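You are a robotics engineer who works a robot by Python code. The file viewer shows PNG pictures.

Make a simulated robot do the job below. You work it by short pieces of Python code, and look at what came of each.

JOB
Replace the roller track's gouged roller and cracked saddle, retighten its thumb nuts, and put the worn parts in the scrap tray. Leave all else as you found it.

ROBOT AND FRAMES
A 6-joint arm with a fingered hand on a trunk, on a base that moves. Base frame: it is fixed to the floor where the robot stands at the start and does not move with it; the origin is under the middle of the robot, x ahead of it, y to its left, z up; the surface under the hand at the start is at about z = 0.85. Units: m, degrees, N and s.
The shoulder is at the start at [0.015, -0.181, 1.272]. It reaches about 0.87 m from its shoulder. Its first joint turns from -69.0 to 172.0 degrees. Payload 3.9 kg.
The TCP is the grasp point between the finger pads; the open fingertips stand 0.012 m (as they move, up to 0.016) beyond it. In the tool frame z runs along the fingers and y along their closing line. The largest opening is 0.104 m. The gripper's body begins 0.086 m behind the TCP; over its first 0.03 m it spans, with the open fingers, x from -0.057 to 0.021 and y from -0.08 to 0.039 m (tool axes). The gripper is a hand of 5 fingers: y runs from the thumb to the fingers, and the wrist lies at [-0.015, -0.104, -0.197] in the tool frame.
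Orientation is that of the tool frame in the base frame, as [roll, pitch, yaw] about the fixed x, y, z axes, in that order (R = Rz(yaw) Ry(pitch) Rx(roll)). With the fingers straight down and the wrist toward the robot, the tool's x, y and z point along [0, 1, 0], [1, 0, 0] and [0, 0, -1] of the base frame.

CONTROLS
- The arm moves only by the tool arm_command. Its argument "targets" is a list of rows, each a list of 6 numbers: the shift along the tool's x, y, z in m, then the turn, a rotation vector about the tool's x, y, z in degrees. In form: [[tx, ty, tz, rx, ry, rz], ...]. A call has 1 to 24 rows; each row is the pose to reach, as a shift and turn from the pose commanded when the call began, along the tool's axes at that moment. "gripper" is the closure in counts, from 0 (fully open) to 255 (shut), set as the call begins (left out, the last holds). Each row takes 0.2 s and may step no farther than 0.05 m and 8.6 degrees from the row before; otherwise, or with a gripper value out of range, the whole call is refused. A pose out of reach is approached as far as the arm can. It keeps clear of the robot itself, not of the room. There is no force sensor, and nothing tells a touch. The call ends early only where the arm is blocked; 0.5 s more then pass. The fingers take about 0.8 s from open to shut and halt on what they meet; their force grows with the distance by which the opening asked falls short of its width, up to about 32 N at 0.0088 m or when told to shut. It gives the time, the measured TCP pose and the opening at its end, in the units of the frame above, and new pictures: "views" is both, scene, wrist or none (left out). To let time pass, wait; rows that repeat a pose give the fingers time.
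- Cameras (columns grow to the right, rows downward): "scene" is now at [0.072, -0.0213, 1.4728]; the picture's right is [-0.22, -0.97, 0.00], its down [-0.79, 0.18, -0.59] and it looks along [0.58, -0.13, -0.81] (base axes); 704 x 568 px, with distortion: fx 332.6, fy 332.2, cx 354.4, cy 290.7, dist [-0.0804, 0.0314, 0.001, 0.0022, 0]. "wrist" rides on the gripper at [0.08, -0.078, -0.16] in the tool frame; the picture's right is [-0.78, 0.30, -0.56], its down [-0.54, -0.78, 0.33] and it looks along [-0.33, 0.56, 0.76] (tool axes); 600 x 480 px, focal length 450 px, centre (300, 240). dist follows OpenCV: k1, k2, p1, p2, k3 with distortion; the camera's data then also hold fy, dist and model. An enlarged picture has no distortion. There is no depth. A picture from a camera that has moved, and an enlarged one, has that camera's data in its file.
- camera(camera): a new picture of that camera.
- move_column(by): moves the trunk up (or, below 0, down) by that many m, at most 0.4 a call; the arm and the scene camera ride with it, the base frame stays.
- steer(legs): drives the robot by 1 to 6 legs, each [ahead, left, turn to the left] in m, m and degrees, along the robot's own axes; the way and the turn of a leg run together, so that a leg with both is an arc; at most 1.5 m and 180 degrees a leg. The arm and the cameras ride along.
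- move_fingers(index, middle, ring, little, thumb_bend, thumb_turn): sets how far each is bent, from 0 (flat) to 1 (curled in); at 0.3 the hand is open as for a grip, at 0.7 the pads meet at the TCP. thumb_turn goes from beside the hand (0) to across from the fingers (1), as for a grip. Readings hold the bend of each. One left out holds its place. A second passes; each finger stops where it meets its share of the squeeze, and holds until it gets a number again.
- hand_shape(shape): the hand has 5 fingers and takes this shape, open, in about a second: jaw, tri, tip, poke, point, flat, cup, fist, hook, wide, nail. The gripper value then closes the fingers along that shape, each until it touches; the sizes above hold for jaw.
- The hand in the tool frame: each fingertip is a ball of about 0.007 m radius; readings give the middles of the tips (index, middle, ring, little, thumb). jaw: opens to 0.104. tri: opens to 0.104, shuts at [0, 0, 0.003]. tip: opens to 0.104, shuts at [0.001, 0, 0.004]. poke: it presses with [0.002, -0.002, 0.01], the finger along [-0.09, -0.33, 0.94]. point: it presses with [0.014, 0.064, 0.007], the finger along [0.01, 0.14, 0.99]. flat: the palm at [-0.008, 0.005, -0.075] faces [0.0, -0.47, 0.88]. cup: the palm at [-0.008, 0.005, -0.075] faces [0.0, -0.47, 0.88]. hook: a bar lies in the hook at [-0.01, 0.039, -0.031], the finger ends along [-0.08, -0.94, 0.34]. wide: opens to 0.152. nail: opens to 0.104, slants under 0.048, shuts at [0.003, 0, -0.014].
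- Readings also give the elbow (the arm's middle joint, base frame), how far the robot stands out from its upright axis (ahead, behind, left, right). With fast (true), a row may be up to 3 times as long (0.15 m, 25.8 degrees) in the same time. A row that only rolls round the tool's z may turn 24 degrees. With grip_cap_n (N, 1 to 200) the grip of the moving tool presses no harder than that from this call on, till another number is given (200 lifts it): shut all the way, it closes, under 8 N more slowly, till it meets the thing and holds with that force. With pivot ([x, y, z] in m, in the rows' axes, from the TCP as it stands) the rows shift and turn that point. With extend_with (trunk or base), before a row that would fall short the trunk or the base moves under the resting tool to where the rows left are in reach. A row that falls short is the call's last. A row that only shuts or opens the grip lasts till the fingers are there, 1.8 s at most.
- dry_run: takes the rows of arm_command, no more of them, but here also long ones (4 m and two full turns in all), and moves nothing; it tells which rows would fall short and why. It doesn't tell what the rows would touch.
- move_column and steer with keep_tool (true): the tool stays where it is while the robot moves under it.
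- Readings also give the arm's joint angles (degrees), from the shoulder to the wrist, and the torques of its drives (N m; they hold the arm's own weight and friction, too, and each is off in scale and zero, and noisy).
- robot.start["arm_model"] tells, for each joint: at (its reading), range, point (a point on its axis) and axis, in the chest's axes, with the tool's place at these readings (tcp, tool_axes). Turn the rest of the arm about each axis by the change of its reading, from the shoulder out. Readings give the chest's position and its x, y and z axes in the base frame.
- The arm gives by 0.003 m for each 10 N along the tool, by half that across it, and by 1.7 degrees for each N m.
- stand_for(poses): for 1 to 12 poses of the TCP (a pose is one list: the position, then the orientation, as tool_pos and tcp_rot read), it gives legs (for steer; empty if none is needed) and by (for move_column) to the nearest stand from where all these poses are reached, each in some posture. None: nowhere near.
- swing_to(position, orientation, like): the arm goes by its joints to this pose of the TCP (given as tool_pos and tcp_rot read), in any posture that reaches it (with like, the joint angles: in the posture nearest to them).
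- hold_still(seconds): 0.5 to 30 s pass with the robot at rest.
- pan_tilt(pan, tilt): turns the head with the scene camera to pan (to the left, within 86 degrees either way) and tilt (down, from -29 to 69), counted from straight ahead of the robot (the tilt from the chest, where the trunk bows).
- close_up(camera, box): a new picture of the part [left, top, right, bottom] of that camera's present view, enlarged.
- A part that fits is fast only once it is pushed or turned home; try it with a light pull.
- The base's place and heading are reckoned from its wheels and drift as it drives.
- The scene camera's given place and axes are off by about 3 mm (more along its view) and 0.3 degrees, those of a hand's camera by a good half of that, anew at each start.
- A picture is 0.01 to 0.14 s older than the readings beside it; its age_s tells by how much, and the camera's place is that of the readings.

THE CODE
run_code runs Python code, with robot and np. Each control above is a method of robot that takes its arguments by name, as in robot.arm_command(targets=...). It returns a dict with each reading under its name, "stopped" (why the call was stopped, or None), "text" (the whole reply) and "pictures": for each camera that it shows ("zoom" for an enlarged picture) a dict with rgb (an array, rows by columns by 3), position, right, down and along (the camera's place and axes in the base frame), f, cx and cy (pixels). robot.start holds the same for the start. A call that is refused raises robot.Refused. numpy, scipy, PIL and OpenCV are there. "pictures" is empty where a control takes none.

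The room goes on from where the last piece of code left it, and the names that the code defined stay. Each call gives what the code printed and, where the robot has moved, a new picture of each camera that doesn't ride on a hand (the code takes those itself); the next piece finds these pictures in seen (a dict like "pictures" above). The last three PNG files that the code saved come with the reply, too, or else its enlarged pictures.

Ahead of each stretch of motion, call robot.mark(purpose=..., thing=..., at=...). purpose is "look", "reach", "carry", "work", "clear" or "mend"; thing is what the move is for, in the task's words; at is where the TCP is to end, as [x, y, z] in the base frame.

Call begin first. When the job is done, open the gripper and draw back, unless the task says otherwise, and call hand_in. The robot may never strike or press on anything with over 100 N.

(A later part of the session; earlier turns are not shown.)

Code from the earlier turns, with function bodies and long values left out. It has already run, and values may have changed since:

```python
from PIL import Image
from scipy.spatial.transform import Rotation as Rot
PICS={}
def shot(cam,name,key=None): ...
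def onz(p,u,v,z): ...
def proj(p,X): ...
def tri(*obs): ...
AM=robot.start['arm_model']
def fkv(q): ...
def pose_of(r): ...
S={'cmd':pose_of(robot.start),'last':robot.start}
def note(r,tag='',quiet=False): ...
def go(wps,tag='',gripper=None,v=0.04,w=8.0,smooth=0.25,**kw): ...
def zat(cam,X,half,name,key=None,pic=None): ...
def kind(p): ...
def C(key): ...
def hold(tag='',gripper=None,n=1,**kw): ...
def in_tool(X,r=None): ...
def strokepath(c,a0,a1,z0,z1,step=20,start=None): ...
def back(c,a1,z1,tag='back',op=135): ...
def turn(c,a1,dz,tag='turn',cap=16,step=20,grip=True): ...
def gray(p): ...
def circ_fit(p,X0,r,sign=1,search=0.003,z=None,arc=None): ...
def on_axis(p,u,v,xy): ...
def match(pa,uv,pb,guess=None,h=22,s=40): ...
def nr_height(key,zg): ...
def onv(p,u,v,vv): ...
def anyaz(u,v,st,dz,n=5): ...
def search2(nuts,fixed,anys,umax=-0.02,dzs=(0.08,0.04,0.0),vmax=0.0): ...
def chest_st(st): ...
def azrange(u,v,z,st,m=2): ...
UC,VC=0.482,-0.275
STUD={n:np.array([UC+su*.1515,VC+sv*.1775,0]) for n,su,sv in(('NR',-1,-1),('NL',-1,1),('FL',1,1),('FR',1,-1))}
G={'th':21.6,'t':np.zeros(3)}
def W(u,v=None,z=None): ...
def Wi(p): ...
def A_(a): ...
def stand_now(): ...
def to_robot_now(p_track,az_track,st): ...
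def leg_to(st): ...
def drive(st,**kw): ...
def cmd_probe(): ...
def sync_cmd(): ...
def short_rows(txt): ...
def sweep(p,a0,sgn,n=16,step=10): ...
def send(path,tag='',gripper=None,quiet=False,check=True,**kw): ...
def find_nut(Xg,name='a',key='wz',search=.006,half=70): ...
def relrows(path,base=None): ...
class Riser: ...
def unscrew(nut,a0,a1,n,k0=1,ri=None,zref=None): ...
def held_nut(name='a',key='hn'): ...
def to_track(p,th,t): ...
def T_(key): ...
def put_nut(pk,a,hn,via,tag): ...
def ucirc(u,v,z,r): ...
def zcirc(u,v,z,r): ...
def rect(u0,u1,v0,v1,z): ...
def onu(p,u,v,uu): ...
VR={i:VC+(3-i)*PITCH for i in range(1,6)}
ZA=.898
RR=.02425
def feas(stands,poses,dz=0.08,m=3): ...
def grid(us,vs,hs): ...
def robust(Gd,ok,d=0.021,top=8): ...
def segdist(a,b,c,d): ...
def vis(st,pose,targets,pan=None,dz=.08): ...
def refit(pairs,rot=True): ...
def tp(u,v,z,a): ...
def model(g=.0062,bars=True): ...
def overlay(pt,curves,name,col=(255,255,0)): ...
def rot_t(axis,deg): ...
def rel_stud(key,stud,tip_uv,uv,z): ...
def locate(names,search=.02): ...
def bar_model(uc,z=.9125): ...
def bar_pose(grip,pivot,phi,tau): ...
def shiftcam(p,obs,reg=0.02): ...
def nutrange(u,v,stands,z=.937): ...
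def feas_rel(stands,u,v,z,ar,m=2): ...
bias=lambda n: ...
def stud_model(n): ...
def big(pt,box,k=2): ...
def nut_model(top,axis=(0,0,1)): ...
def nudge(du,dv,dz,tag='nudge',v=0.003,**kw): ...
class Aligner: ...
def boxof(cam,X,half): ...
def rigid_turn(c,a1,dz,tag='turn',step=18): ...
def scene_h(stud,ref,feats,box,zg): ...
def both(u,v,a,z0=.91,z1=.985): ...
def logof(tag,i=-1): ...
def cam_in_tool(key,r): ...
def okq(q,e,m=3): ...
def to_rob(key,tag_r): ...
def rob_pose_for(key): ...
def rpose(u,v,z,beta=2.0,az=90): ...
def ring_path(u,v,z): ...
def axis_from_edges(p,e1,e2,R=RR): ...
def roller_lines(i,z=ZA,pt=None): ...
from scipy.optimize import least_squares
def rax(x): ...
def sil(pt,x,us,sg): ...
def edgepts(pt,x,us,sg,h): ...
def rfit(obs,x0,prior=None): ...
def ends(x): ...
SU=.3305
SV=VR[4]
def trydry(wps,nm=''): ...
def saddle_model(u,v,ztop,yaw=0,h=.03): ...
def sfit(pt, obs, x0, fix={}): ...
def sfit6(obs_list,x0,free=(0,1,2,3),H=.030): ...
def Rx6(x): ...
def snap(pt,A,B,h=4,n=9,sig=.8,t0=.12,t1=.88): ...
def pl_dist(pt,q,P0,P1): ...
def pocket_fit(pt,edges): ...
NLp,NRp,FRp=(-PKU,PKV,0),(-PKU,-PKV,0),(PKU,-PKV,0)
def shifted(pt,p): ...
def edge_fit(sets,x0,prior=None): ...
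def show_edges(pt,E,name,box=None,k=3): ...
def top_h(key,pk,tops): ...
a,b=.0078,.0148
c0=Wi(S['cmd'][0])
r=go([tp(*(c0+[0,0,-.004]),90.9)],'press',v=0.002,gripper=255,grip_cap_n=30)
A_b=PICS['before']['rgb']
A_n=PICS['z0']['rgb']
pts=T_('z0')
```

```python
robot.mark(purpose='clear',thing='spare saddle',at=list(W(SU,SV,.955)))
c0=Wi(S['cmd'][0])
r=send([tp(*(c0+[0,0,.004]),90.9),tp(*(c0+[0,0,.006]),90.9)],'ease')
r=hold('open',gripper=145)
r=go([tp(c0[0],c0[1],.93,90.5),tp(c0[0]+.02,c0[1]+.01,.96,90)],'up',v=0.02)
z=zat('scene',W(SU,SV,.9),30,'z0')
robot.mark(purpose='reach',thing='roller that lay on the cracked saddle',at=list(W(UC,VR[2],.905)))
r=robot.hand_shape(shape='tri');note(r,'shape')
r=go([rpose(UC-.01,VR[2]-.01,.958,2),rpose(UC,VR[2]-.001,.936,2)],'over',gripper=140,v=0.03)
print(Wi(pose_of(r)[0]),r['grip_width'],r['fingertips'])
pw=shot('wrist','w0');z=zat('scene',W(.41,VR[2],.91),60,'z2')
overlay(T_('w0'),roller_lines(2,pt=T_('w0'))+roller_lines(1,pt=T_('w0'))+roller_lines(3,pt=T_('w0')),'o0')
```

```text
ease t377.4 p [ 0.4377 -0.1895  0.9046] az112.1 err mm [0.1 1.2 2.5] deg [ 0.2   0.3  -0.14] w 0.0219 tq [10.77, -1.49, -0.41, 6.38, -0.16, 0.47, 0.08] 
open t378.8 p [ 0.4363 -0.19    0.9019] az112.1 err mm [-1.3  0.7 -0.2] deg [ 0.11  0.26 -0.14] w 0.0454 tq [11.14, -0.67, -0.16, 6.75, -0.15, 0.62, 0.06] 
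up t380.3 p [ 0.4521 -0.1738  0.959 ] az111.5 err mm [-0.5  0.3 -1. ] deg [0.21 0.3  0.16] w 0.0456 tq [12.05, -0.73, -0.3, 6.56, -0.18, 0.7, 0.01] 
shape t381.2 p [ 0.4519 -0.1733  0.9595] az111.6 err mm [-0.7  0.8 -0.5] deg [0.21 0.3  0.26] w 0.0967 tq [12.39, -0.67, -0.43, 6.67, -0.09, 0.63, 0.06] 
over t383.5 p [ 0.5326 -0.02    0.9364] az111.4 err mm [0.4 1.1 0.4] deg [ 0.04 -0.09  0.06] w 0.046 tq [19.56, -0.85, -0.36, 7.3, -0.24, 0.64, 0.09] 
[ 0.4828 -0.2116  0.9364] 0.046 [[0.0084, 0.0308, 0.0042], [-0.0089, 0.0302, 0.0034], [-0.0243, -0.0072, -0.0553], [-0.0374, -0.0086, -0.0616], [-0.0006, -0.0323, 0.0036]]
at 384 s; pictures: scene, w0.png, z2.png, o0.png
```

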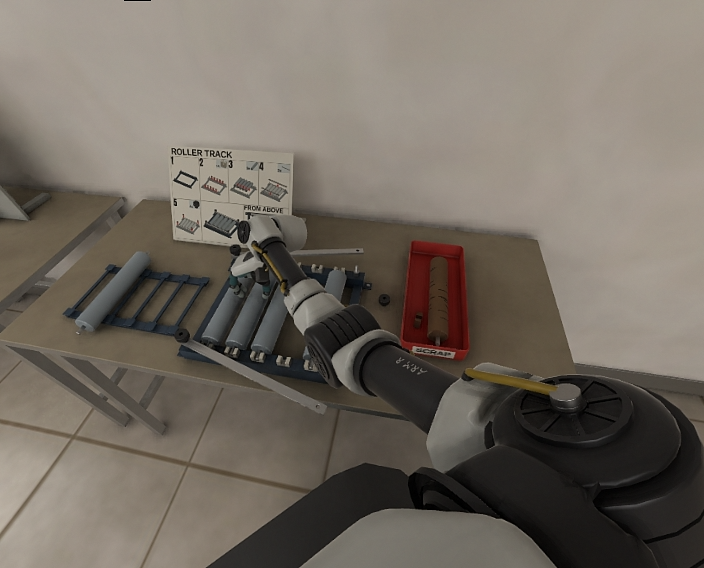

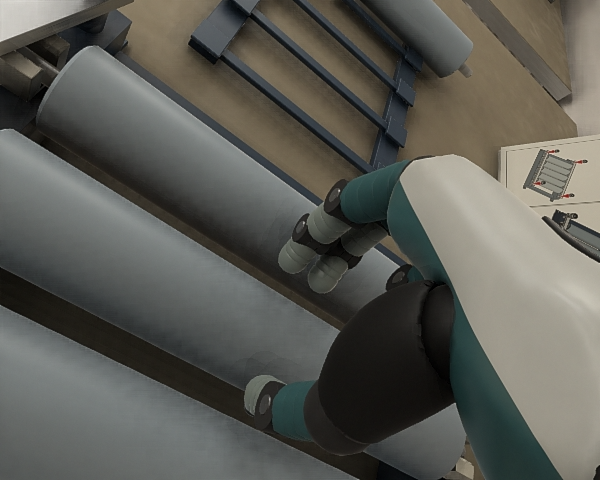

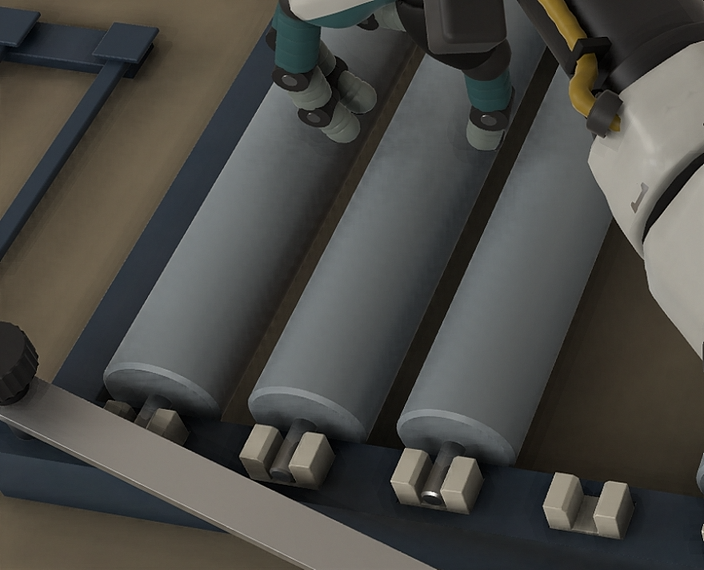

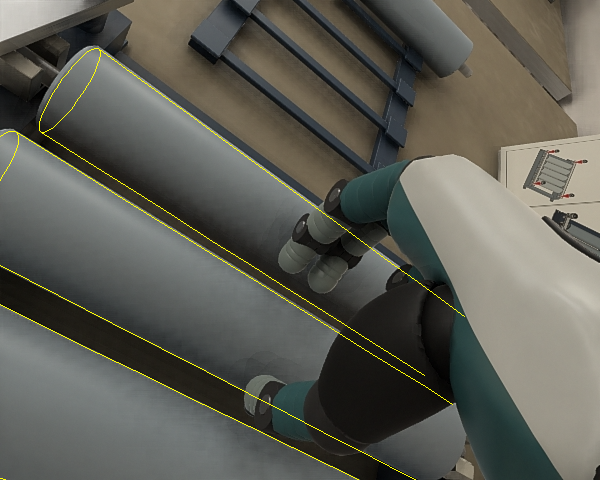

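```python
r=go([rpose(UC,VR[2]-.001,.905,2)],'down',v=0.012)
r=hold('close',gripper=255,grip_cap_n=14)
r=go([rpose(UC,VR[2]-.002,.898,4)],'seat',v=0.004)
print(Wi(pose_of(r)[0]),r['grip_width'],r['joint torques'],r['fingertips'])
if Wi(pose_of(r)[0])[2]<.9095:
    robot.mark(purpose='carry',thing='roller that lay on the cracked saddle',at=list(W(UC,VR[4],.907)))
    r=hold('firm',gripper=255,grip_cap_n=26);RG=Wi(pose_of(r)[0])
    r=go([rpose(UC,VR[2]-.001,.923,3)],'lift',v=0.008)
    print(Wi(pose_of(r)[0]),r['grip_width'],r['joint torques'],r['fingertips'])
pw=shot('wrist','w0');z=zat('scene',W(.335,VR[2],.905),30,'z0')
```

```text
down t384.8 p [ 0.5312 -0.0191  0.9086] az111.4 err mm [-1.   2.   3.6] deg [ 0.67 -0.06  0.06] w 0.0457 tq [15.9, 1.33, -0.42, 4.99, -0.51, 0.17, -0.06] 
close t385.6 p [ 0.5328 -0.0203  0.9078] az111.4 err mm [0.6 0.8 2.8] deg [ 0.76 -0.02  0.06] w 0.0419 tq [16.55, -0.18, -0.47, 4.57, -0.58, 0.04, 0.01] 
seat t386.7 p [ 0.5328 -0.019   0.9068] az111.5 err mm [0.3 3.1 8.8] deg [ 0.89 -0.08  0.16] w 0.0423 tq [11.67, 1.45, -0.58, 2.45, -0.88, -0.14, -0.1] 
[ 0.4834 -0.2107  0.9068] 0.0423 [11.67, 1.45, -0.58, 2.45, -0.88, -0.14, -0.1] [[0.009, 0.0285, 0.0044], [-0.0088, 0.0291, 0.0028], [-0.0257, -0.0057, -0.064], [-0.037, -0.0054, -0.0696], [0.0006, -0.0283, 0.0033]]
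firm t387.4 p [ 0.5332 -0.0192  0.9072] az111.4 err mm [0.7 2.9 9.2] deg [ 0.89 -0.08  0.06] w 0.0397 tq [11.53, 0.91, -0.51, 2.45, -0.89, -0.09, -0.07] 
lift t389.7 p [ 0.5328 -0.0218  0.9243] az111.6 err mm [ 0.6 -0.7  1.3] deg [0.06 0.13 0.26] w 0.0366 tq [21.61, -0.59, -0.37, 8.26, 0.07, 0.67, 0.11] 
[ 0.4823 -0.2133  0.9243] 0.0366 [21.61, -0.59, -0.37, 8.26, 0.07, 0.67, 0.11] [[0.0076, 0.0278, 0.0044], [-0.0084, 0.0273, 0.0038], [-0.0251, -0.0037, -0.0653], [-0.0368, -0.0047, -0.07], [0.0001, -0.026, 0.0027]]
at 390 s; pictures: scene, w0.png, z0.png
```

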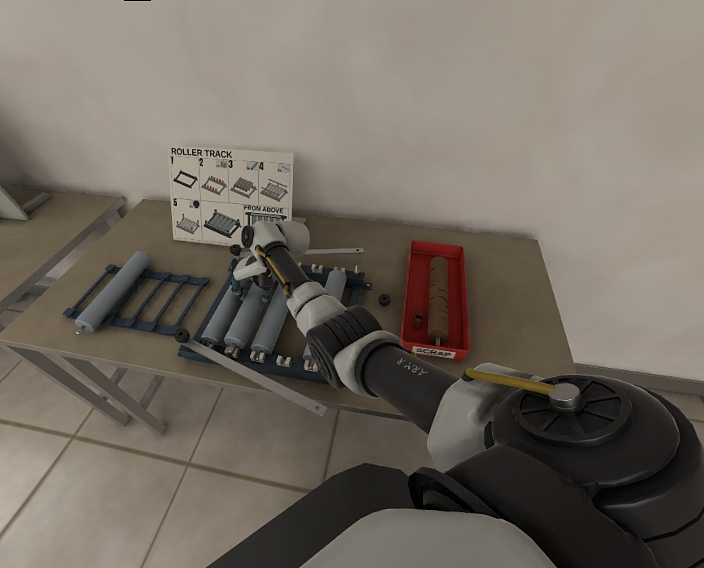

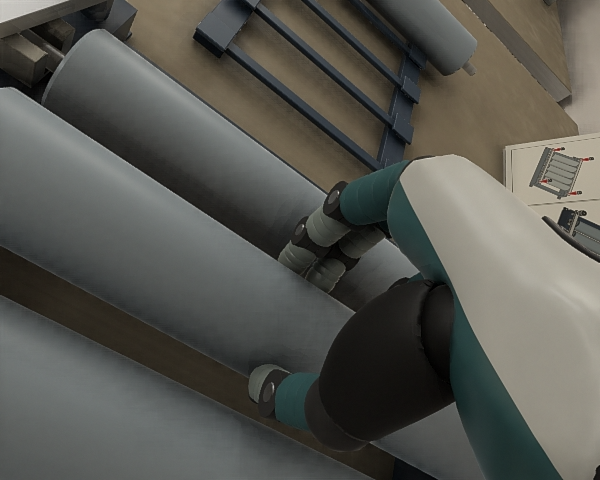

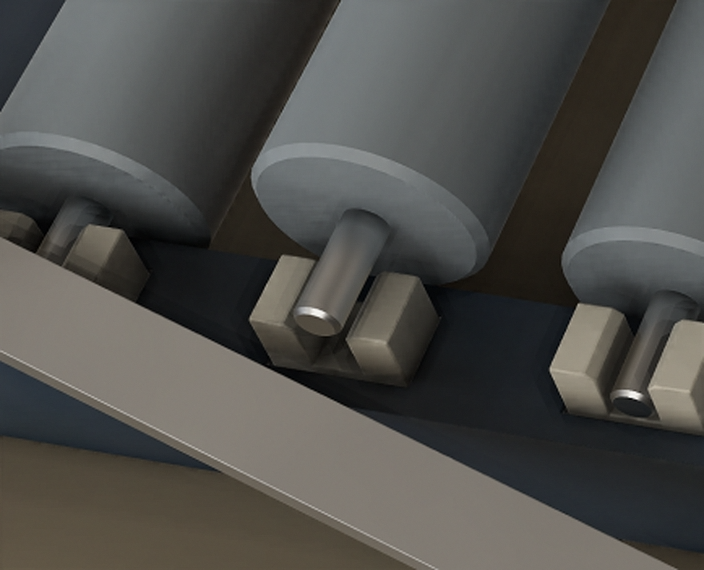

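```python
r=go([rpose(UC,VR[2]-.001,.975,3),rpose(UC+.0005,VR[4]+.001,.975,3),rpose(UC+.0005,VR[4]+.001,.926,3)],'carry',v=0.022,smooth=0.2)
print(Wi(pose_of(r)[0]),r['grip_width'],r['joint torques'],r['fingertips'])
pw=shot('wrist','w0');z=zat('scene',W(.335,VR[4],.905),30,'z0')
pts=T_('z0');zz=Wi(pose_of(r)[0])[2]-.0095
overlay(pts,[ucirc(.3487,VR[4],zz,RR),ucirc(.3225,VR[4],zz,.005),ucirc(.3487,VR[3],ZA,RR),ucirc(.3225,VR[3],ZA,.005),ucirc(.3487,VR[5],ZA,RR),ucirc(.3225,VR[5],ZA,.005)],'o0')
```

```text
carry t392.6 p [ 0.5772 -0.1362  0.926 ] az111.5 err mm [-0.9  1.2  0. ] deg [0.24 0.2  0.16] w 0.0367 tq [16.79, 3.74, -0.56, 8.27, 0.0, 0.74, 0.17] 
[ 0.4821 -0.336   0.926 ] 0.0367 [16.79, 3.74, -0.56, 8.27, 0.0, 0.74, 0.17] [[0.0076, 0.0278, 0.0044], [-0.0084, 0.0273, 0.0038], [-0.0251, -0.0037, -0.0653], [-0.0368, -0.0047, -0.07], [0.0001, -0.026, 0.0027]]
at 393 s; pictures: scene, w0.png, z0.png, o0.png
```

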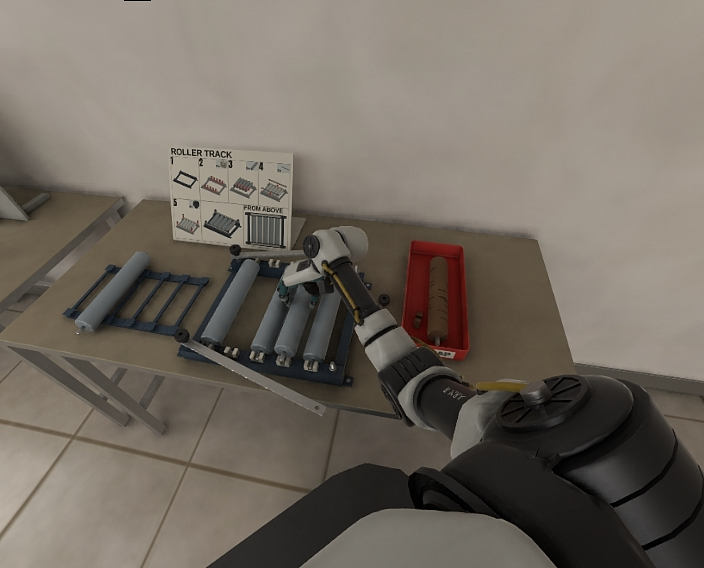

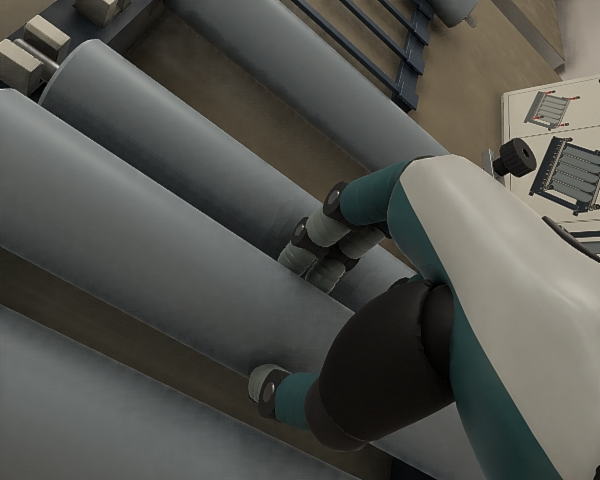

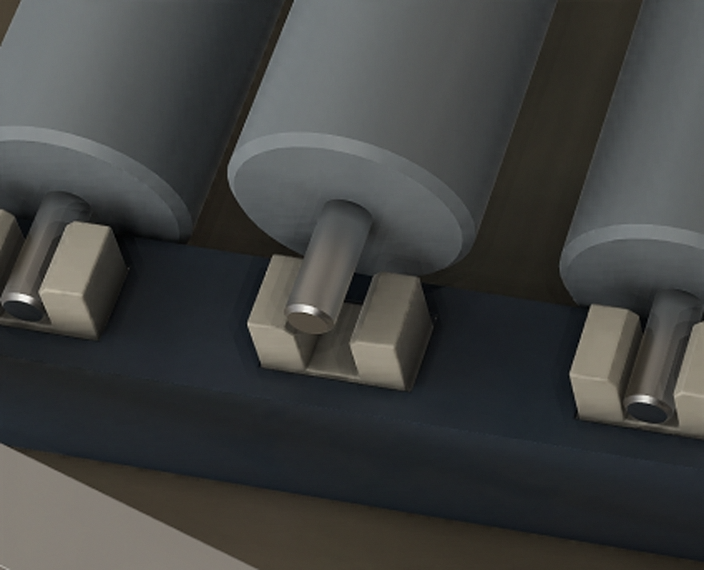

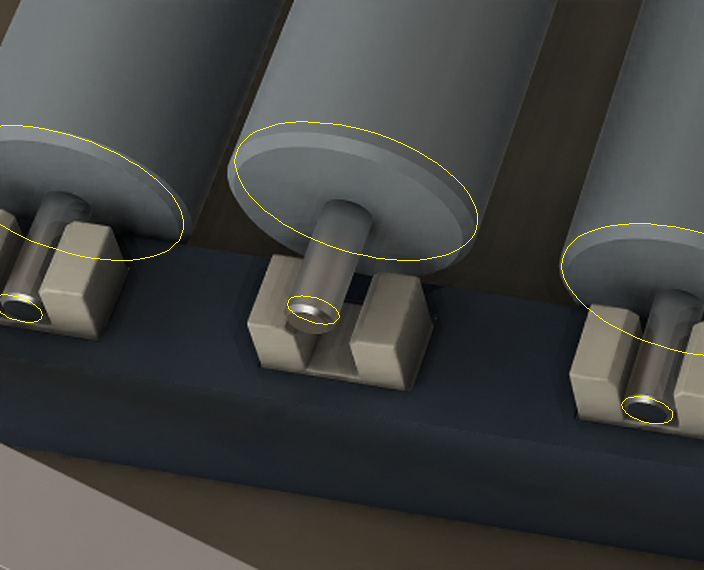

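```python
r=go([rpose(UC+.0023,VR[4]+.0008,.920,3),rpose(UC+.0023,VR[4]+.0008,.9062,3)],'lower',v=0.006)
print(Wi(pose_of(r)[0]),r['grip_width'],r['joint torques'],r['fingertips'])
pw=shot('wrist','w0');z=zat('scene',W(.335,VR[4],.905),30,'z0')
```

```text
lower t393.8 p [ 0.5796 -0.1355  0.9089] az111.5 err mm [-0.3  1.4  2.7] deg [0.5  0.09 0.16] w 0.0362 tq [15.31, 3.38, -0.51, 6.34, -0.09, 0.6, 0.01] 
[ 0.4845 -0.3363  0.9089] 0.0362 [15.31, 3.38, -0.51, 6.34, -0.09, 0.6, 0.01] [[0.0076, 0.0278, 0.0044], [-0.0084, 0.0273, 0.0038], [-0.0251, -0.0037, -0.0653], [-0.0368, -0.0047, -0.07], [0.0001, -0.026, 0.0027]]
at 394 s; pictures: scene, w0.png, z0.png
```

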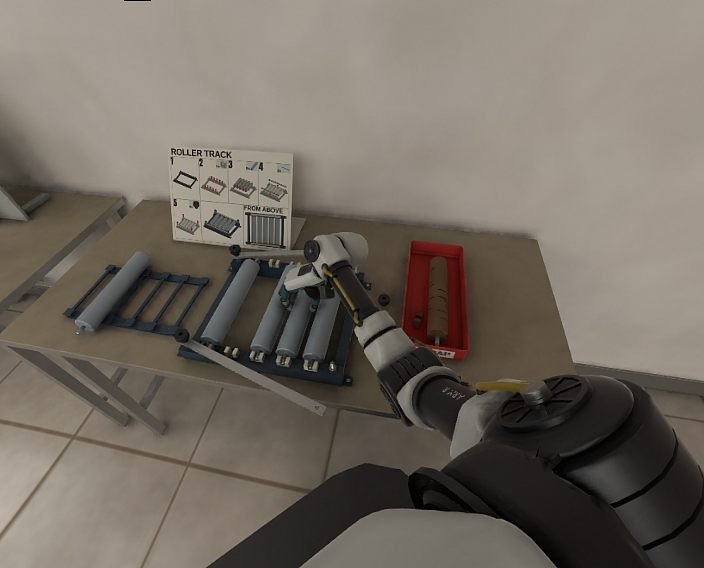

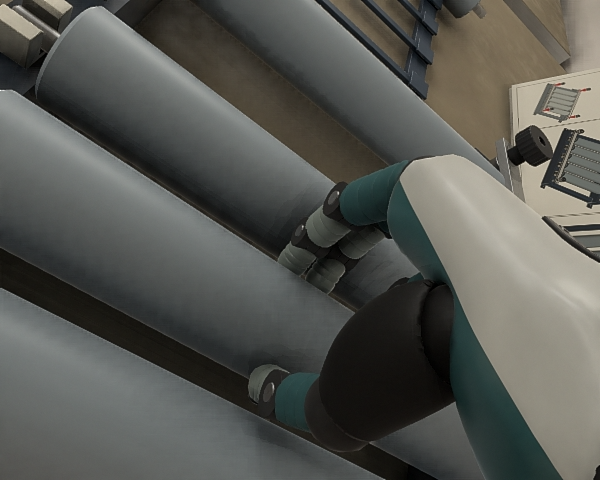

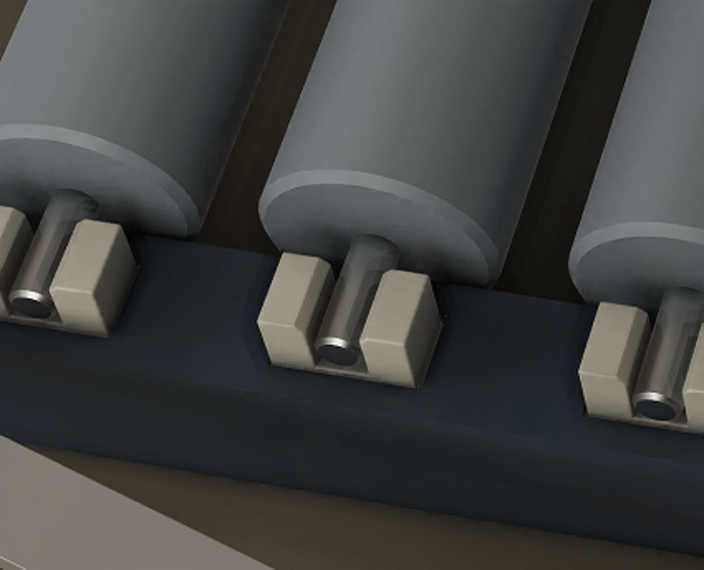

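```python
robot.mark(purpose='clear',thing='roller that lay on the cracked saddle',at=list(W(UC,VR[4],.99)))
r=hold('open',gripper=138)
r=go([rpose(UC+.002,VR[4]+.0005,.945,2),tp(UC,VR[4]+.02,1.0,90)],'up',v=0.025)
z=zat('scene',W(.48,-.28,.9),110,'z0')
```

```text
open t394.9 p [ 0.58   -0.1359  0.9085] az111.4 err mm [0.1 1.  2.3] deg [0.5  0.09 0.06] w 0.0469 tq [13.9, 2.63, -0.52, 6.14, 0.17, 0.58, 0.05] 
up t396.5 p [ 0.5724 -0.1204  1.0007] az111.4 err mm [ 1.6 -0.5  0.7] deg [ 0.54 -0.    0.06] w 0.0474 tq [16.62, 2.87, -0.53, 6.3, -0.09, 0.66, 0.02] 
at 396 s; pictures: scene, z0.png
```

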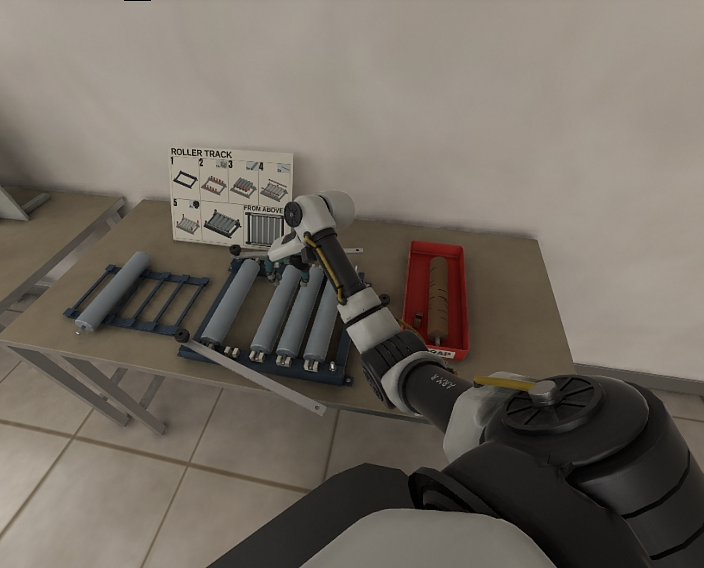

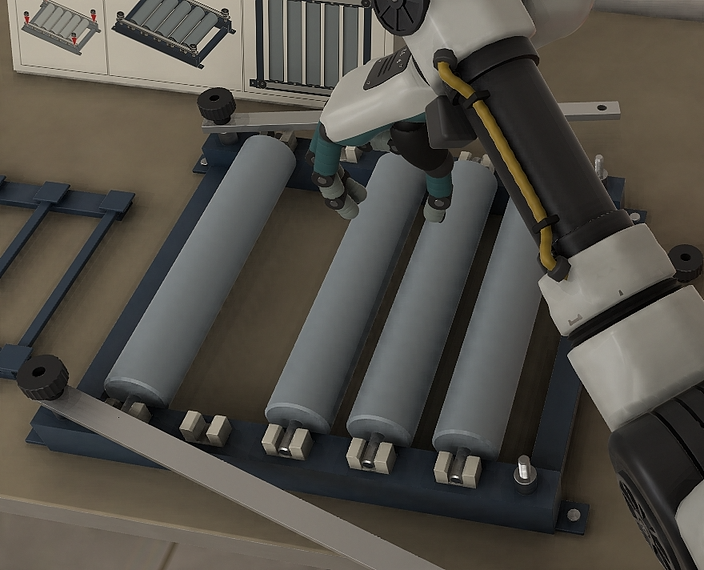

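```python
import time
t0=time.time()
Gd=grid(np.arange(-.32,-.019,.02),np.arange(-.42,.16,.025),[-20,-10,0,10,20,30,40])
def okall(poses,m=3):return feas(Gd,poses,m=m).all(1)
def azspan(u,v,z):
    A=np.arange(-120,101,20);F=feas(Gd,[(u,v,z,a) for a in A],m=2);best=np.zeros(len(Gd));run=np.zeros(len(Gd))
    for j in range(len(A)):
        run=np.where(F[:,j],run+1,0);best=np.maximum(best,run)
    return (best-1)*20
TA=okall([(.468,.215,.893,90),(.468,.215,1.0,90),(.475,0,1.0,90),(.482,-.2115,1.0,90),(.482,-.2115,.905,90)])
TB=okall([(.247,-.44,.90,-14),(.247,-.44,.94,-14),(.3305,-.45,.94,0),(.3305,-.45,.912,0)])
TD=okall([(.72,-.4386,.90,14),(.72,-.4386,.94,14),(.6335,-.45,.94,0),(.6335,-.45,.912,0)])
print(time.time()-t0,TA.sum(),TB.sum(),TD.sum())
SP={n:azspan(STUD[n][0],STUD[n][1],.937) for n in('NL','NR')}
print(time.time()-t0)
```

```text
Traceback (most recent call last):
  File "code149", line 4, in okall
    def okall(poses,m=3):return feas(Gd,poses,m=m).all(1)
                                ~~~~^^^^^^^^^^^^^^
  File "code44", line 11, in feas
    q,e=ikv(pc,Rc,q0,25);out.append(okq(q,e,m))
        ~~~^^^^^^^^^^^^^
  File "code9", line 14, in ikv
    pp,RR,pts,axs=fkv(q)
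                  ~~~^^^
  File "code9", line 10, in fkv
    return R@np.array(AM['tcp'])+t,R@TA,np.stack(pts,1),np.stack(axs,1)
                                   ~^~~
ValueError: matmul: Input operand 1 has a mismatch in its core dimension 0, with gufunc signature (n?,k),(k,m?)->(n?,m?) (size 2688 is different from 3)
at 396 s; pictures: none, as the robot has not moved
```

```python
import types
for cand in (np.array(AM['tool_axes']).T,np.array(AM['tool_axes'])):
    TA=cand;r_=S['last'];pp,RR_,_,_=fkv(np.array([r_['joint angles']]));ch=np.array(r_['chest axes']).T
    print(np.degrees(Rot.from_matrix((ch@RR_[0]).T@pose_of(r_)[1]).magnitude()),ch@pp[0]+r_['chest position']-pose_of(r_)[0])
mine={'P','a','b','x','e','z','g','c0','x0','xw','xs','xb','st','Pk','GS','SU','SV','ends','sil','snap','shifted','ow','os_','ew','es','cw','cs','pt','pts','ptw','ps','pw','obs','RG','Gd','t0','hb','zz','TB','TD','SP','rax','rfit','edgepts','sfit','sfit6','zs','AZS','ps_','pw_'}
def names(co):
    o=set(co.co_names)
    for c_ in co.co_consts:
        if isinstance(c_,types.CodeType):o|=names(c_)
    return o
for k,f in list(globals().items()):
    fs=[f] if isinstance(f,types.FunctionType) else ([m for m in vars(f).values() if isinstance(m,types.FunctionType)] if isinstance(f,type) and f.__module__==__name__ else [])
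    for f_ in fs:
        if f_.__code__.co_filename.startswith('code') and int(f_.__code__.co_filename[4:])<106:
            h=names(f_.__code__)&mine
            if h:print(k,f_.__code__.co_filename,h)
```

```text
0.21873962011693554 [-0.0024  0.0003  0.0018]
2.0877334450064478 [-0.0024  0.0003  0.0018]
ba code16 {'x'}
nr_height code23 {'P'}
both code89 {'Gd'}
rob_pose_for code92 {'P'}
at 396 s; pictures: none, as the robot has not moved
```

```python
TA=np.array(AM['tool_axes']).T
t0=time.time()
okA=okall([(.468,.215,.893,90),(.468,.215,1.0,90),(.475,0,1.0,90),(.482,-.2115,1.0,90),(.482,-.2115,.905,90)])
okB=okall([(.247,-.44,.90,-14),(.247,-.44,.94,-14),(.3305,-.45,.94,0),(.3305,-.45,.912,0)])
okD=okall([(.72,-.4386,.90,14),(.72,-.4386,.94,14),(.6335,-.45,.94,0),(.6335,-.45,.912,0)])
print(time.time()-t0,okA.sum(),okB.sum(),okD.sum())
SPAN={n:azspan(STUD[n][0],STUD[n][1],.937) for n in('NL','NR')}
print(time.time()-t0)
```

```text
17.06223464012146 39 734 77
50.03500962257385
at 396 s; pictures: none, as the robot has not moved
```

```python
P=PICS
def anyaz(u,v,zs,A=np.arange(-100,101,20)):
    F=np.ones((len(Gd),len(A)),bool)
    for z_ in zs:F&=feas(Gd,[(u,v,z_,a_) for a_ in A],m=3)
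    return F
PKNR=anyaz(.415,-.532,(.873,.96),np.arange(-80,81,20))
okG=PKNR.any(1)
print('A',robust(Gd,okA))
for th in (200,180,160):
    m_=okB&(SPAN['NL']>=th);print('B+NL',th,m_.sum(),robust(Gd,m_,top=4))
    m_=okB&(SPAN['NL']>=th)&(SPAN['NR']>=th);print('B+NL+NR',th,m_.sum(),robust(Gd,m_,top=4))
    m_=okB&(SPAN['NL']>=th)&(SPAN['NR']>=th)&okG;print('B+NL+NR+park',th,m_.sum(),robust(Gd,m_,top=4))
    m_=okB&(SPAN['NR']>=th)&okG;print('B+NR+park',th,m_.sum(),robust(Gd,m_,top=4))
    m_=okA&(SPAN['NL']>=th);print('A+NL',th,m_.sum(),robust(Gd,m_,top=4))
print('A+B',(okA&okB).sum(),'A+D',(okA&okD).sum())
```

```text
A [(0.04, [-0.08, 0.105, 20.0]), (0.04, [-0.06, 0.13, 20.0]), (0.04, [-0.06, 0.155, 20.0]), (0.04, [-0.12, 0.03, 30.0]), (0.032, [-0.1, 0.08, 20.0]), (0.032, [-0.08, 0.13, 20.0]), (0.032, [-0.06, 0.105, 20.0]), (0.032, [-0.12, 0.005, 30.0])]
B+NL 200 8 [(0.025, [-0.26, 0.055, 10.0]), (0.02, [-0.28, 0.055, 10.0]), (0.02, [-0.26, 0.08, 10.0]), (0.02, [-0.26, 0.105, 10.0])]
B+NL+NR 200 0 []
B+NL+NR+park 200 0 []
B+NR+park 200 189 [(0.064, [-0.1, -0.045, -10.0]), (0.06, [-0.08, -0.02, -10.0]), (0.06, [-0.22, -0.17, 10.0]), (0.06, [-0.22, -0.145, 10.0])]
A+NL 200 0 []
B+NL 180 13 [(0.032, [-0.26, 0.08, 10.0]), (0.025, [-0.26, 0.055, 10.0]), (0.02, [-0.28, 0.03, 10.0]), (0.02, [-0.28, 0.055, 10.0])]
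B+NL+NR 180 0 []
B+NL+NR+park 180 0 []
B+NR+park 180 300 [(0.1, [-0.32, -0.295, 30.0]), (0.094, [-0.32, -0.32, 30.0]), (0.094, [-0.32, -0.27, 30.0]), (0.08, [-0.3, -0.295, 30.0])]
A+NL 180 0 []
B+NL 160 26 [(0.032, [-0.28, 0.055, 10.0]), (0.032, [-0.26, 0.08, 10.0]), (0.025, [-0.26, 0.055, 10.0]), (0.025, [-0.32, -0.045, 20.0])]
B+NL+NR 160 6 [(0.025, [-0.32, -0.195, 30.0]), (0.02, [-0.3, -0.095, 20.0]), (0.02, [-0.3, -0.07, 20.0]), (0.02, [-0.32, -0.17, 30.0])]
B+NL+NR+park 160 4 [(0.025, [-0.32, -0.195, 30.0]), (0.02, [-0.32, -0.17, 30.0]), (0.02, [-0.3, -0.22, 30.0]), (0.02, [-0.3, -0.195, 30.0])]
B+NR+park 160 326 [(0.11, [-0.32, -0.295, 30.0]), (0.096, [-0.32, -0.42, 40.0]), (0.094, [-0.32, -0.32, 30.0]), (0.094, [-0.32, -0.27, 30.0])]
A+NL 160 1 [(0.02, [-0.14, 0.03, 30.0])]
A+B 0 A+D 0
at 396 s; pictures: none, as the robot has not moved
```

```python
Gf=grid(np.arange(-.18,-.03,.01),np.arange(-.06,.16,.01),[20,25,30])
pA=[(.468,.215,.89,90),(.468,.215,1.0,90),(.475,0,1.0,90),(.482,-.2115,1.0,90),(.482,-.2115,.90,90)]
okf=feas(Gf,pA,m=3).all(1);print(robust(Gf,okf,top=10))
z=zat('scene',W(.47,.215,.885),65,'z0')
```

```text
[(0.05, [-0.04, 0.14, 20.0]), (0.05, [-0.04, 0.15, 20.0]), (0.045, [-0.1, 0.05, 25.0]), (0.041, [-0.05, 0.13, 20.0]), (0.041, [-0.05, 0.14, 20.0]), (0.041, [-0.1, 0.04, 25.0]), (0.041, [-0.1, 0.06, 25.0]), (0.04, [-0.05, 0.15, 20.0]), (0.04, [-0.04, 0.13, 20.0]), (0.04, [-0.1, 0.07, 25.0])]
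at 396 s; pictures: z0.png
```

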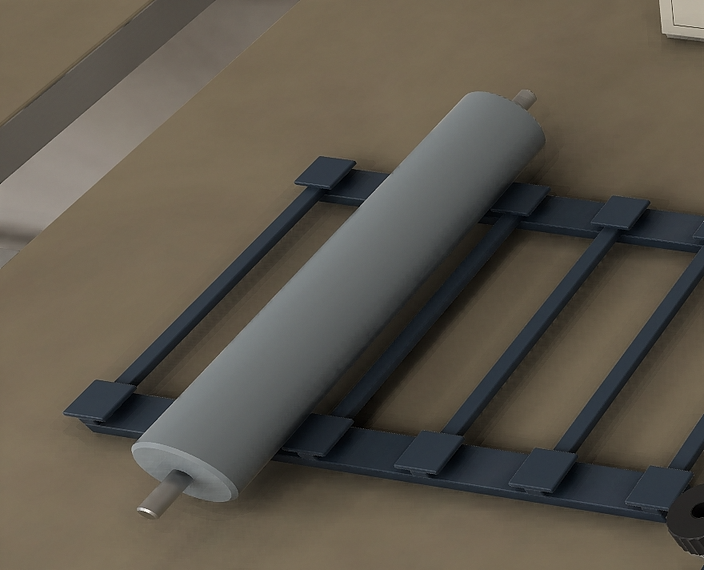

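```python
SPARE_T=T_('z0')
robot.mark(purpose='reach',thing='spare roller',at=list(W(.47,.215,.895)))
r=drive((-.10,.05,25));print(sync_cmd())
ps=shot('scene','s0');pt=T_('s0')
REFP={'boltNL':(.3305,-.0637,.857),'boltNR':(.3305,-.4863,.857),'boltFL':(.6335,-.0637,.857),'boltFR':(.6335,-.4863,.857),'studNR':(.3305,-.4525,.9265),'studFR':(.6335,-.4525,.9265)}
print({k:proj(pt,np.array(v)).round(0).tolist() for k,v in REFP.items()})
z=zat('scene',W(.33,-.07,.87),30,'z0');z=zat('scene',W(.33,-.46,.89),30,'z1')
```

```text
drive t400.4 p [0.4552 0.2776 1.0003] az92.1 err mm [1.9 3.1 0.3] deg [ 0.41 -0.19  0.16] w 0.0474 tq [16.31, 3.09, -0.39, 6.83, -0.07, 0.47, 0.08] 
leg [  0.344   0.513 -19.857] now [-0.1037  0.0494 25.4575] [0.64, 0.307, 0.284, 0.36] None
[ 0.     -0.      0.0007]
{'boltNL': [369.0, 373.0], 'boltNR': [535.0, 347.0], 'boltFL': [349.0, 280.0], 'boltFR': [485.0, 265.0], 'studNR': [534.0, 333.0], 'studFR': [481.0, 249.0]}
at 400 s; pictures: scene, s0.png, z0.png, z1.png
```

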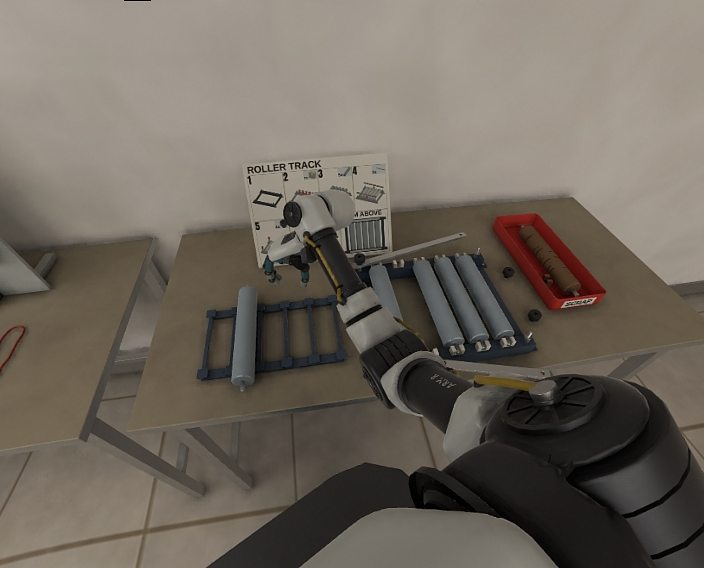

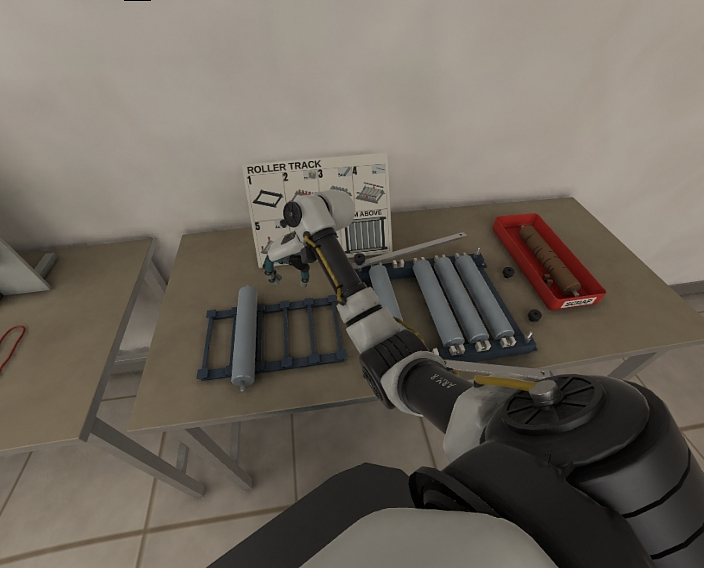

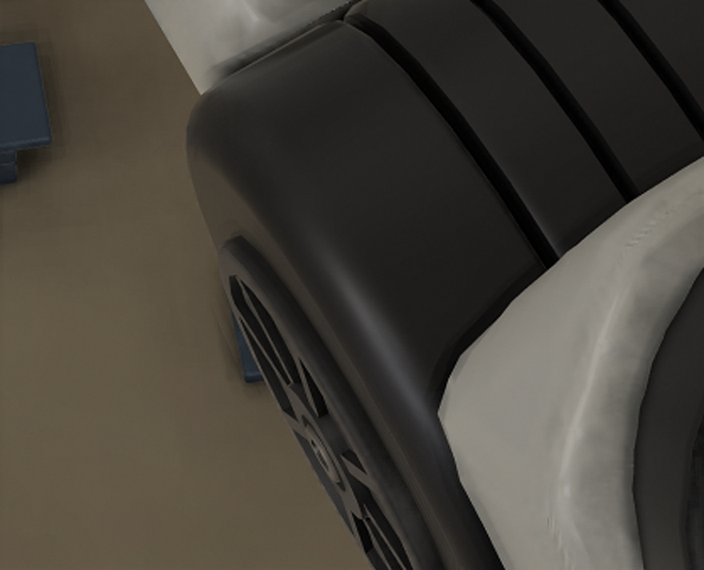

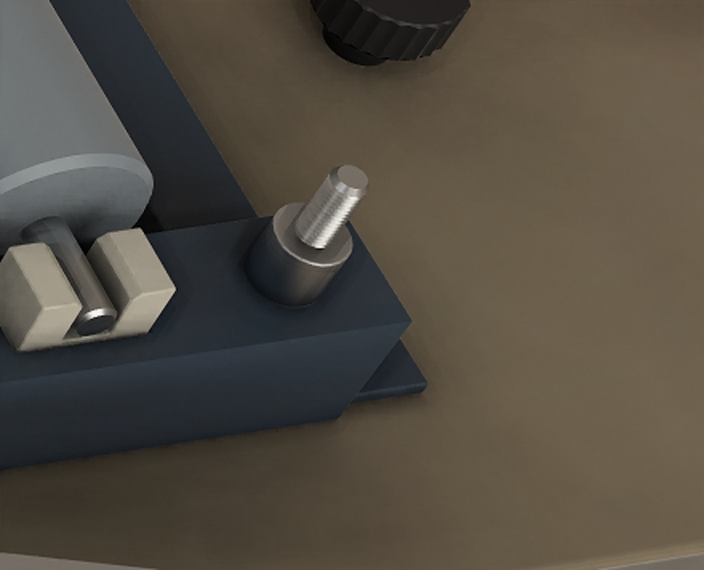

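```python
pNR=onz(C('z1'),351,177,.9265);print(Wi(pNR),Wi(onz(C('z1'),411,320,.89)))
z=zat('scene',W(.6335,-.4525,.92),20,'z0');z=zat('scene',W(.6335,-.0975,.94),20,'z1');z=zat('scene',W(.47,.215,.885),75,'z2')
```

```text
[ 0.3352 -0.4489  0.9265] [ 0.3202 -0.4702  0.89  ]
at 400 s; pictures: z0.png, z1.png, z2.png
```

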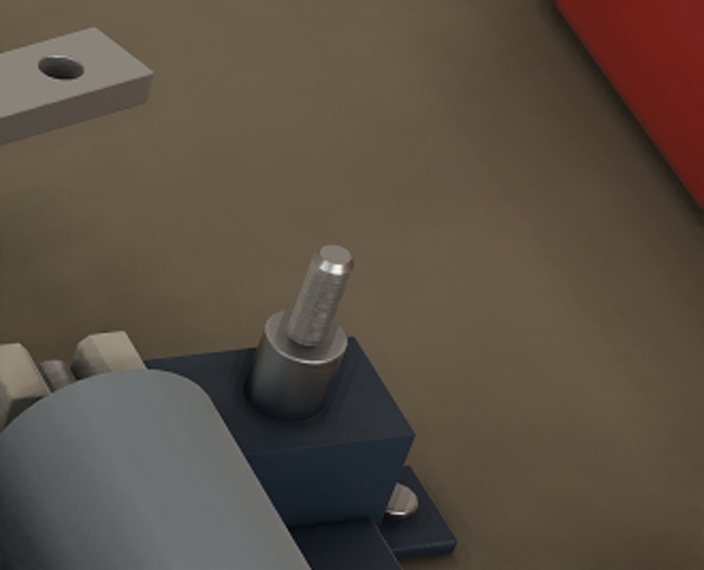

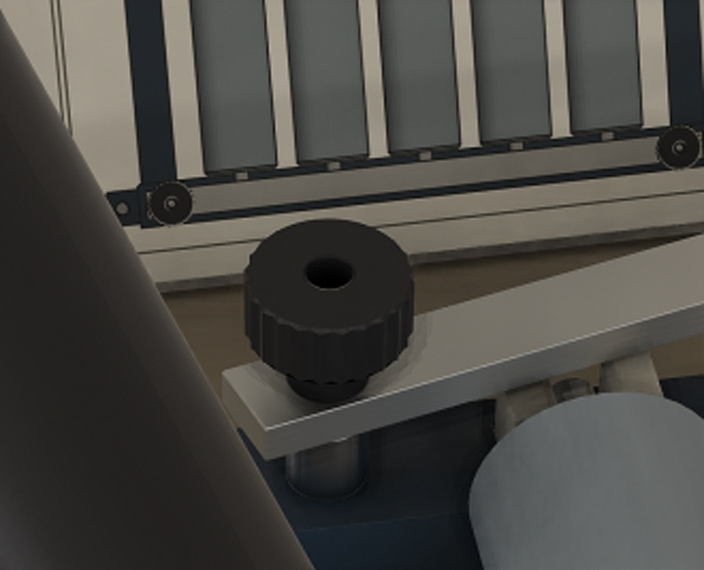

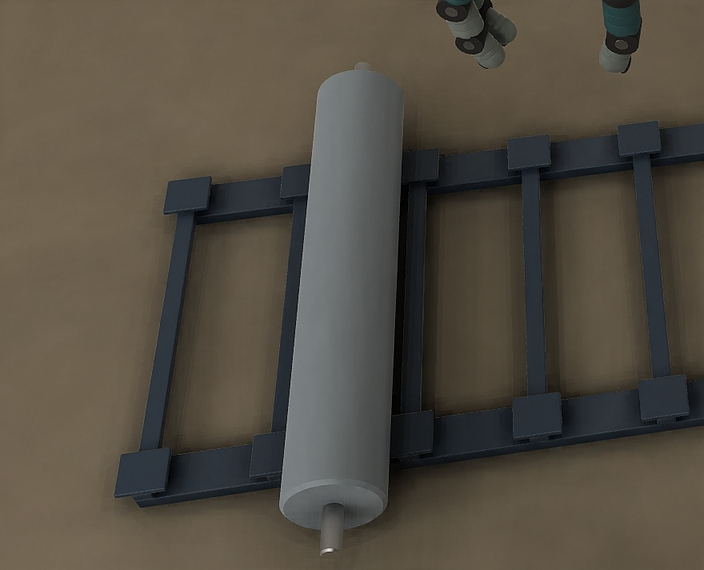

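```python
pFR=onz(C('z0'),335,254,.9265);pFL=onz(C('z1'),329,272,.9416)
refit([(STUD['NR']+bias('NR'),pNR),(STUD['FR']+bias('FR'),pFR),(STUD['FL']+bias('FL'),pFL)]);print(stand_now())
p2=T_('z2')
z=zat('scene',W(.315,.215,.885),20,'z0');z=zat('scene',W(.615,.215,.895),20,'z1')
```

```text
th 21.46 t [0.0078 0.0048 0.    ] res mm [[0.1, 0.4], [0.3, -0.7], [-0.4, 0.3]]
(np.float64(-0.10670407034437678), np.float64(0.04706792256615836), np.float64(25.343985391173153))
at 400 s; pictures: z0.png, z1.png
```

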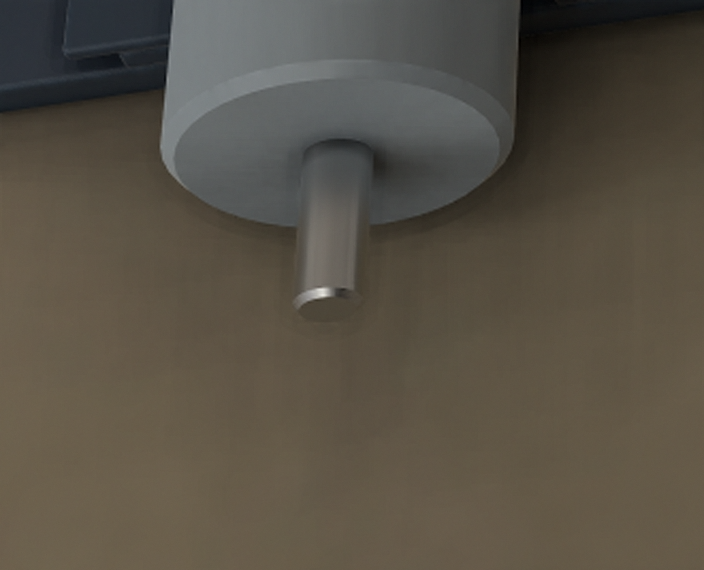

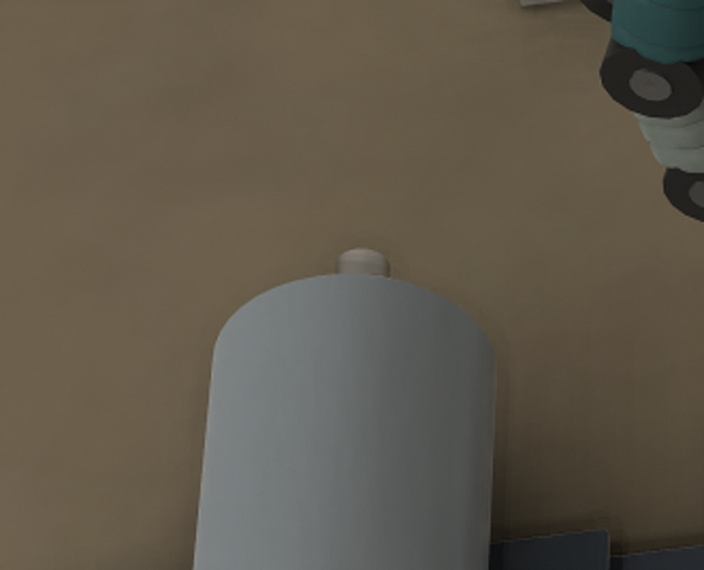

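```python
Xn,e1=tri((T_('z0'),327,309),(SPARE_T,146,513));Xf,e2=tri((T_('z1'),364,266),(SPARE_T,527,98))
print(Xn,e1,Xf,e2,np.linalg.norm(Xf-Xn),np.degrees(np.arctan2(Xf[1]-Xn[1],Xf[0]-Xn[0])),(Xn+Xf)/2)
xs_=np.array([Xn[1]+(Xf[1]-Xn[1])*(UC-Xn[0])/(Xf[0]-Xn[0]),.8865,(Xf[1]-Xn[1])/(Xf[0]-Xn[0]),0])
p2=T_('z2')
for h in (8,4):
    obs=[(p_,edgepts(p_,xs_,np.linspace(.345,.59,24),sg,h)) for p_ in(p2,SPARE_T) for sg in(-1,1)]
    xs_,e=rfit(obs,xs_);print(xs_,np.abs(e).mean())
overlay(p2,[sil(p2,xs_,[.335,.6],s_) for s_ in(-1,1)],'o0');overlay(SPARE_T,[sil(SPARE_T,xs_,[.335,.6],s_) for s_ in(-1,1)],'o1')
print('tip by u plane',[onz(T_('z0'),327,309,z_) for z_ in(.884,.886,.888)],[onz(T_('z1'),364,266,z_) for z_ in(.884,.886,.888)])
```

```text
[0.3149 0.218  0.8814] [0.0006, 0.0006] [0.6311 0.2167 0.8821] [0.0007, 0.0007] 0.31622133725811824 -0.23246243679077386 [0.473  0.2174 0.8818]
[ 0.217   0.8834 -0.0017  0.0011] 0.6515553445424327
[ 0.217   0.8833 -0.0024  0.0014] 0.6832514618489846
tip by u plane [array([0.3128, 0.2172, 0.884 ]), array([0.3118, 0.2166, 0.886 ]), array([0.3107, 0.2161, 0.888 ])] [array([0.6302, 0.2163, 0.884 ]), array([0.6282, 0.2158, 0.886 ]), array([0.6263, 0.2152, 0.888 ])]
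at 400 s; pictures: o0.png, o1.png
```

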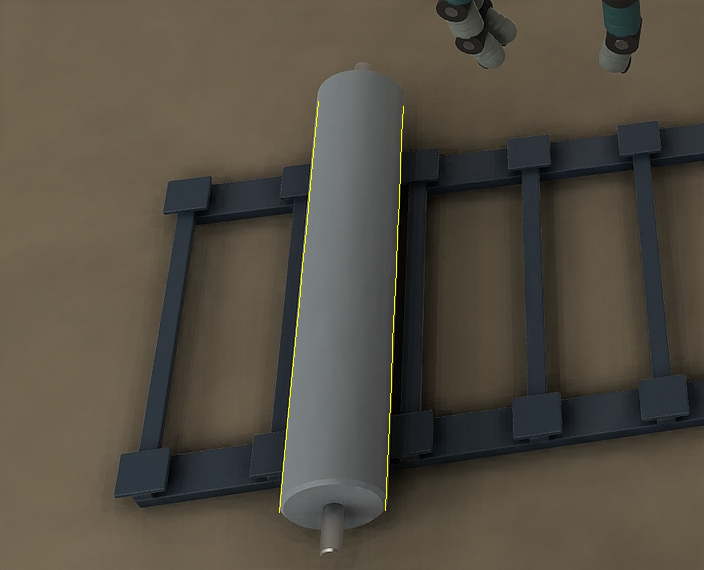

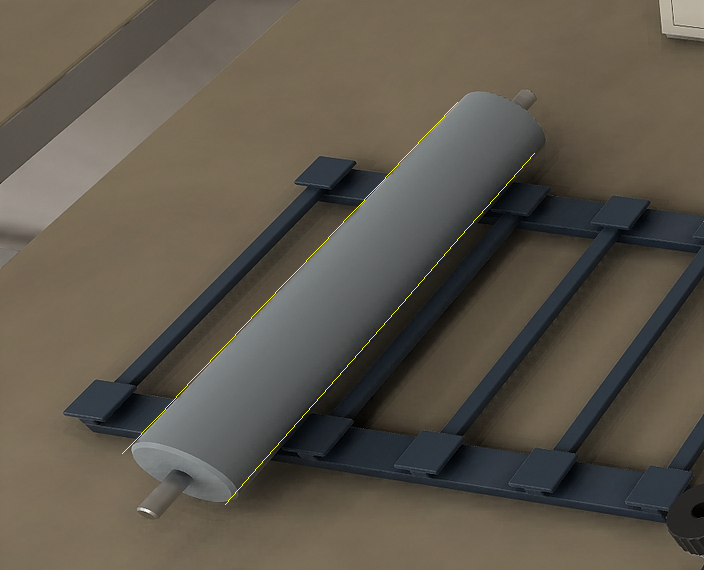

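```python
RR=.025;SPU,SPV,SPZ=.4718,.217,.883
r=go([rpose(SPU+.005,SPV-.02,.975,3,88),rpose(SPU,SPV,.925,3,89.85)],'over',gripper=108,v=0.035,w=7)
print(Wi(pose_of(r)[0]),r['grip_width'],r['fingertips'])
pw=shot('wrist','w0');ptw=T_('w0');xs_=np.array([SPV,SPZ,-.002,0]);
overlay(ptw,[sil(ptw,xs_,[SPU-.135,SPU+.135],s_) for s_ in(-1,1)]+[ucirc(SPU-.1333,SPV,SPZ,RR),ucirc(SPU+.1333,SPV,SPZ,RR),ucirc(SPU-.1595,SPV,SPZ,.005)],'o0')
```

```text
over t402.1 p [0.3672 0.3791 0.9258] az111.4 err mm [-0.4 -0.3  0.8] deg [0.32 0.01 0.09] w 0.059 tq [17.53, -1.15, -0.45, 6.88, 0.12, 0.44, 0.1] 
[0.4714 0.2169 0.9258] 0.059 [[0.0093, 0.0372, 0.0044], [-0.008, 0.0369, 0.0043], [-0.0249, -0.0064, -0.0551], [-0.0356, -0.0097, -0.0617], [-0.0002, -0.0382, 0.0038]]
at 402 s; pictures: scene, w0.png, o0.png
```

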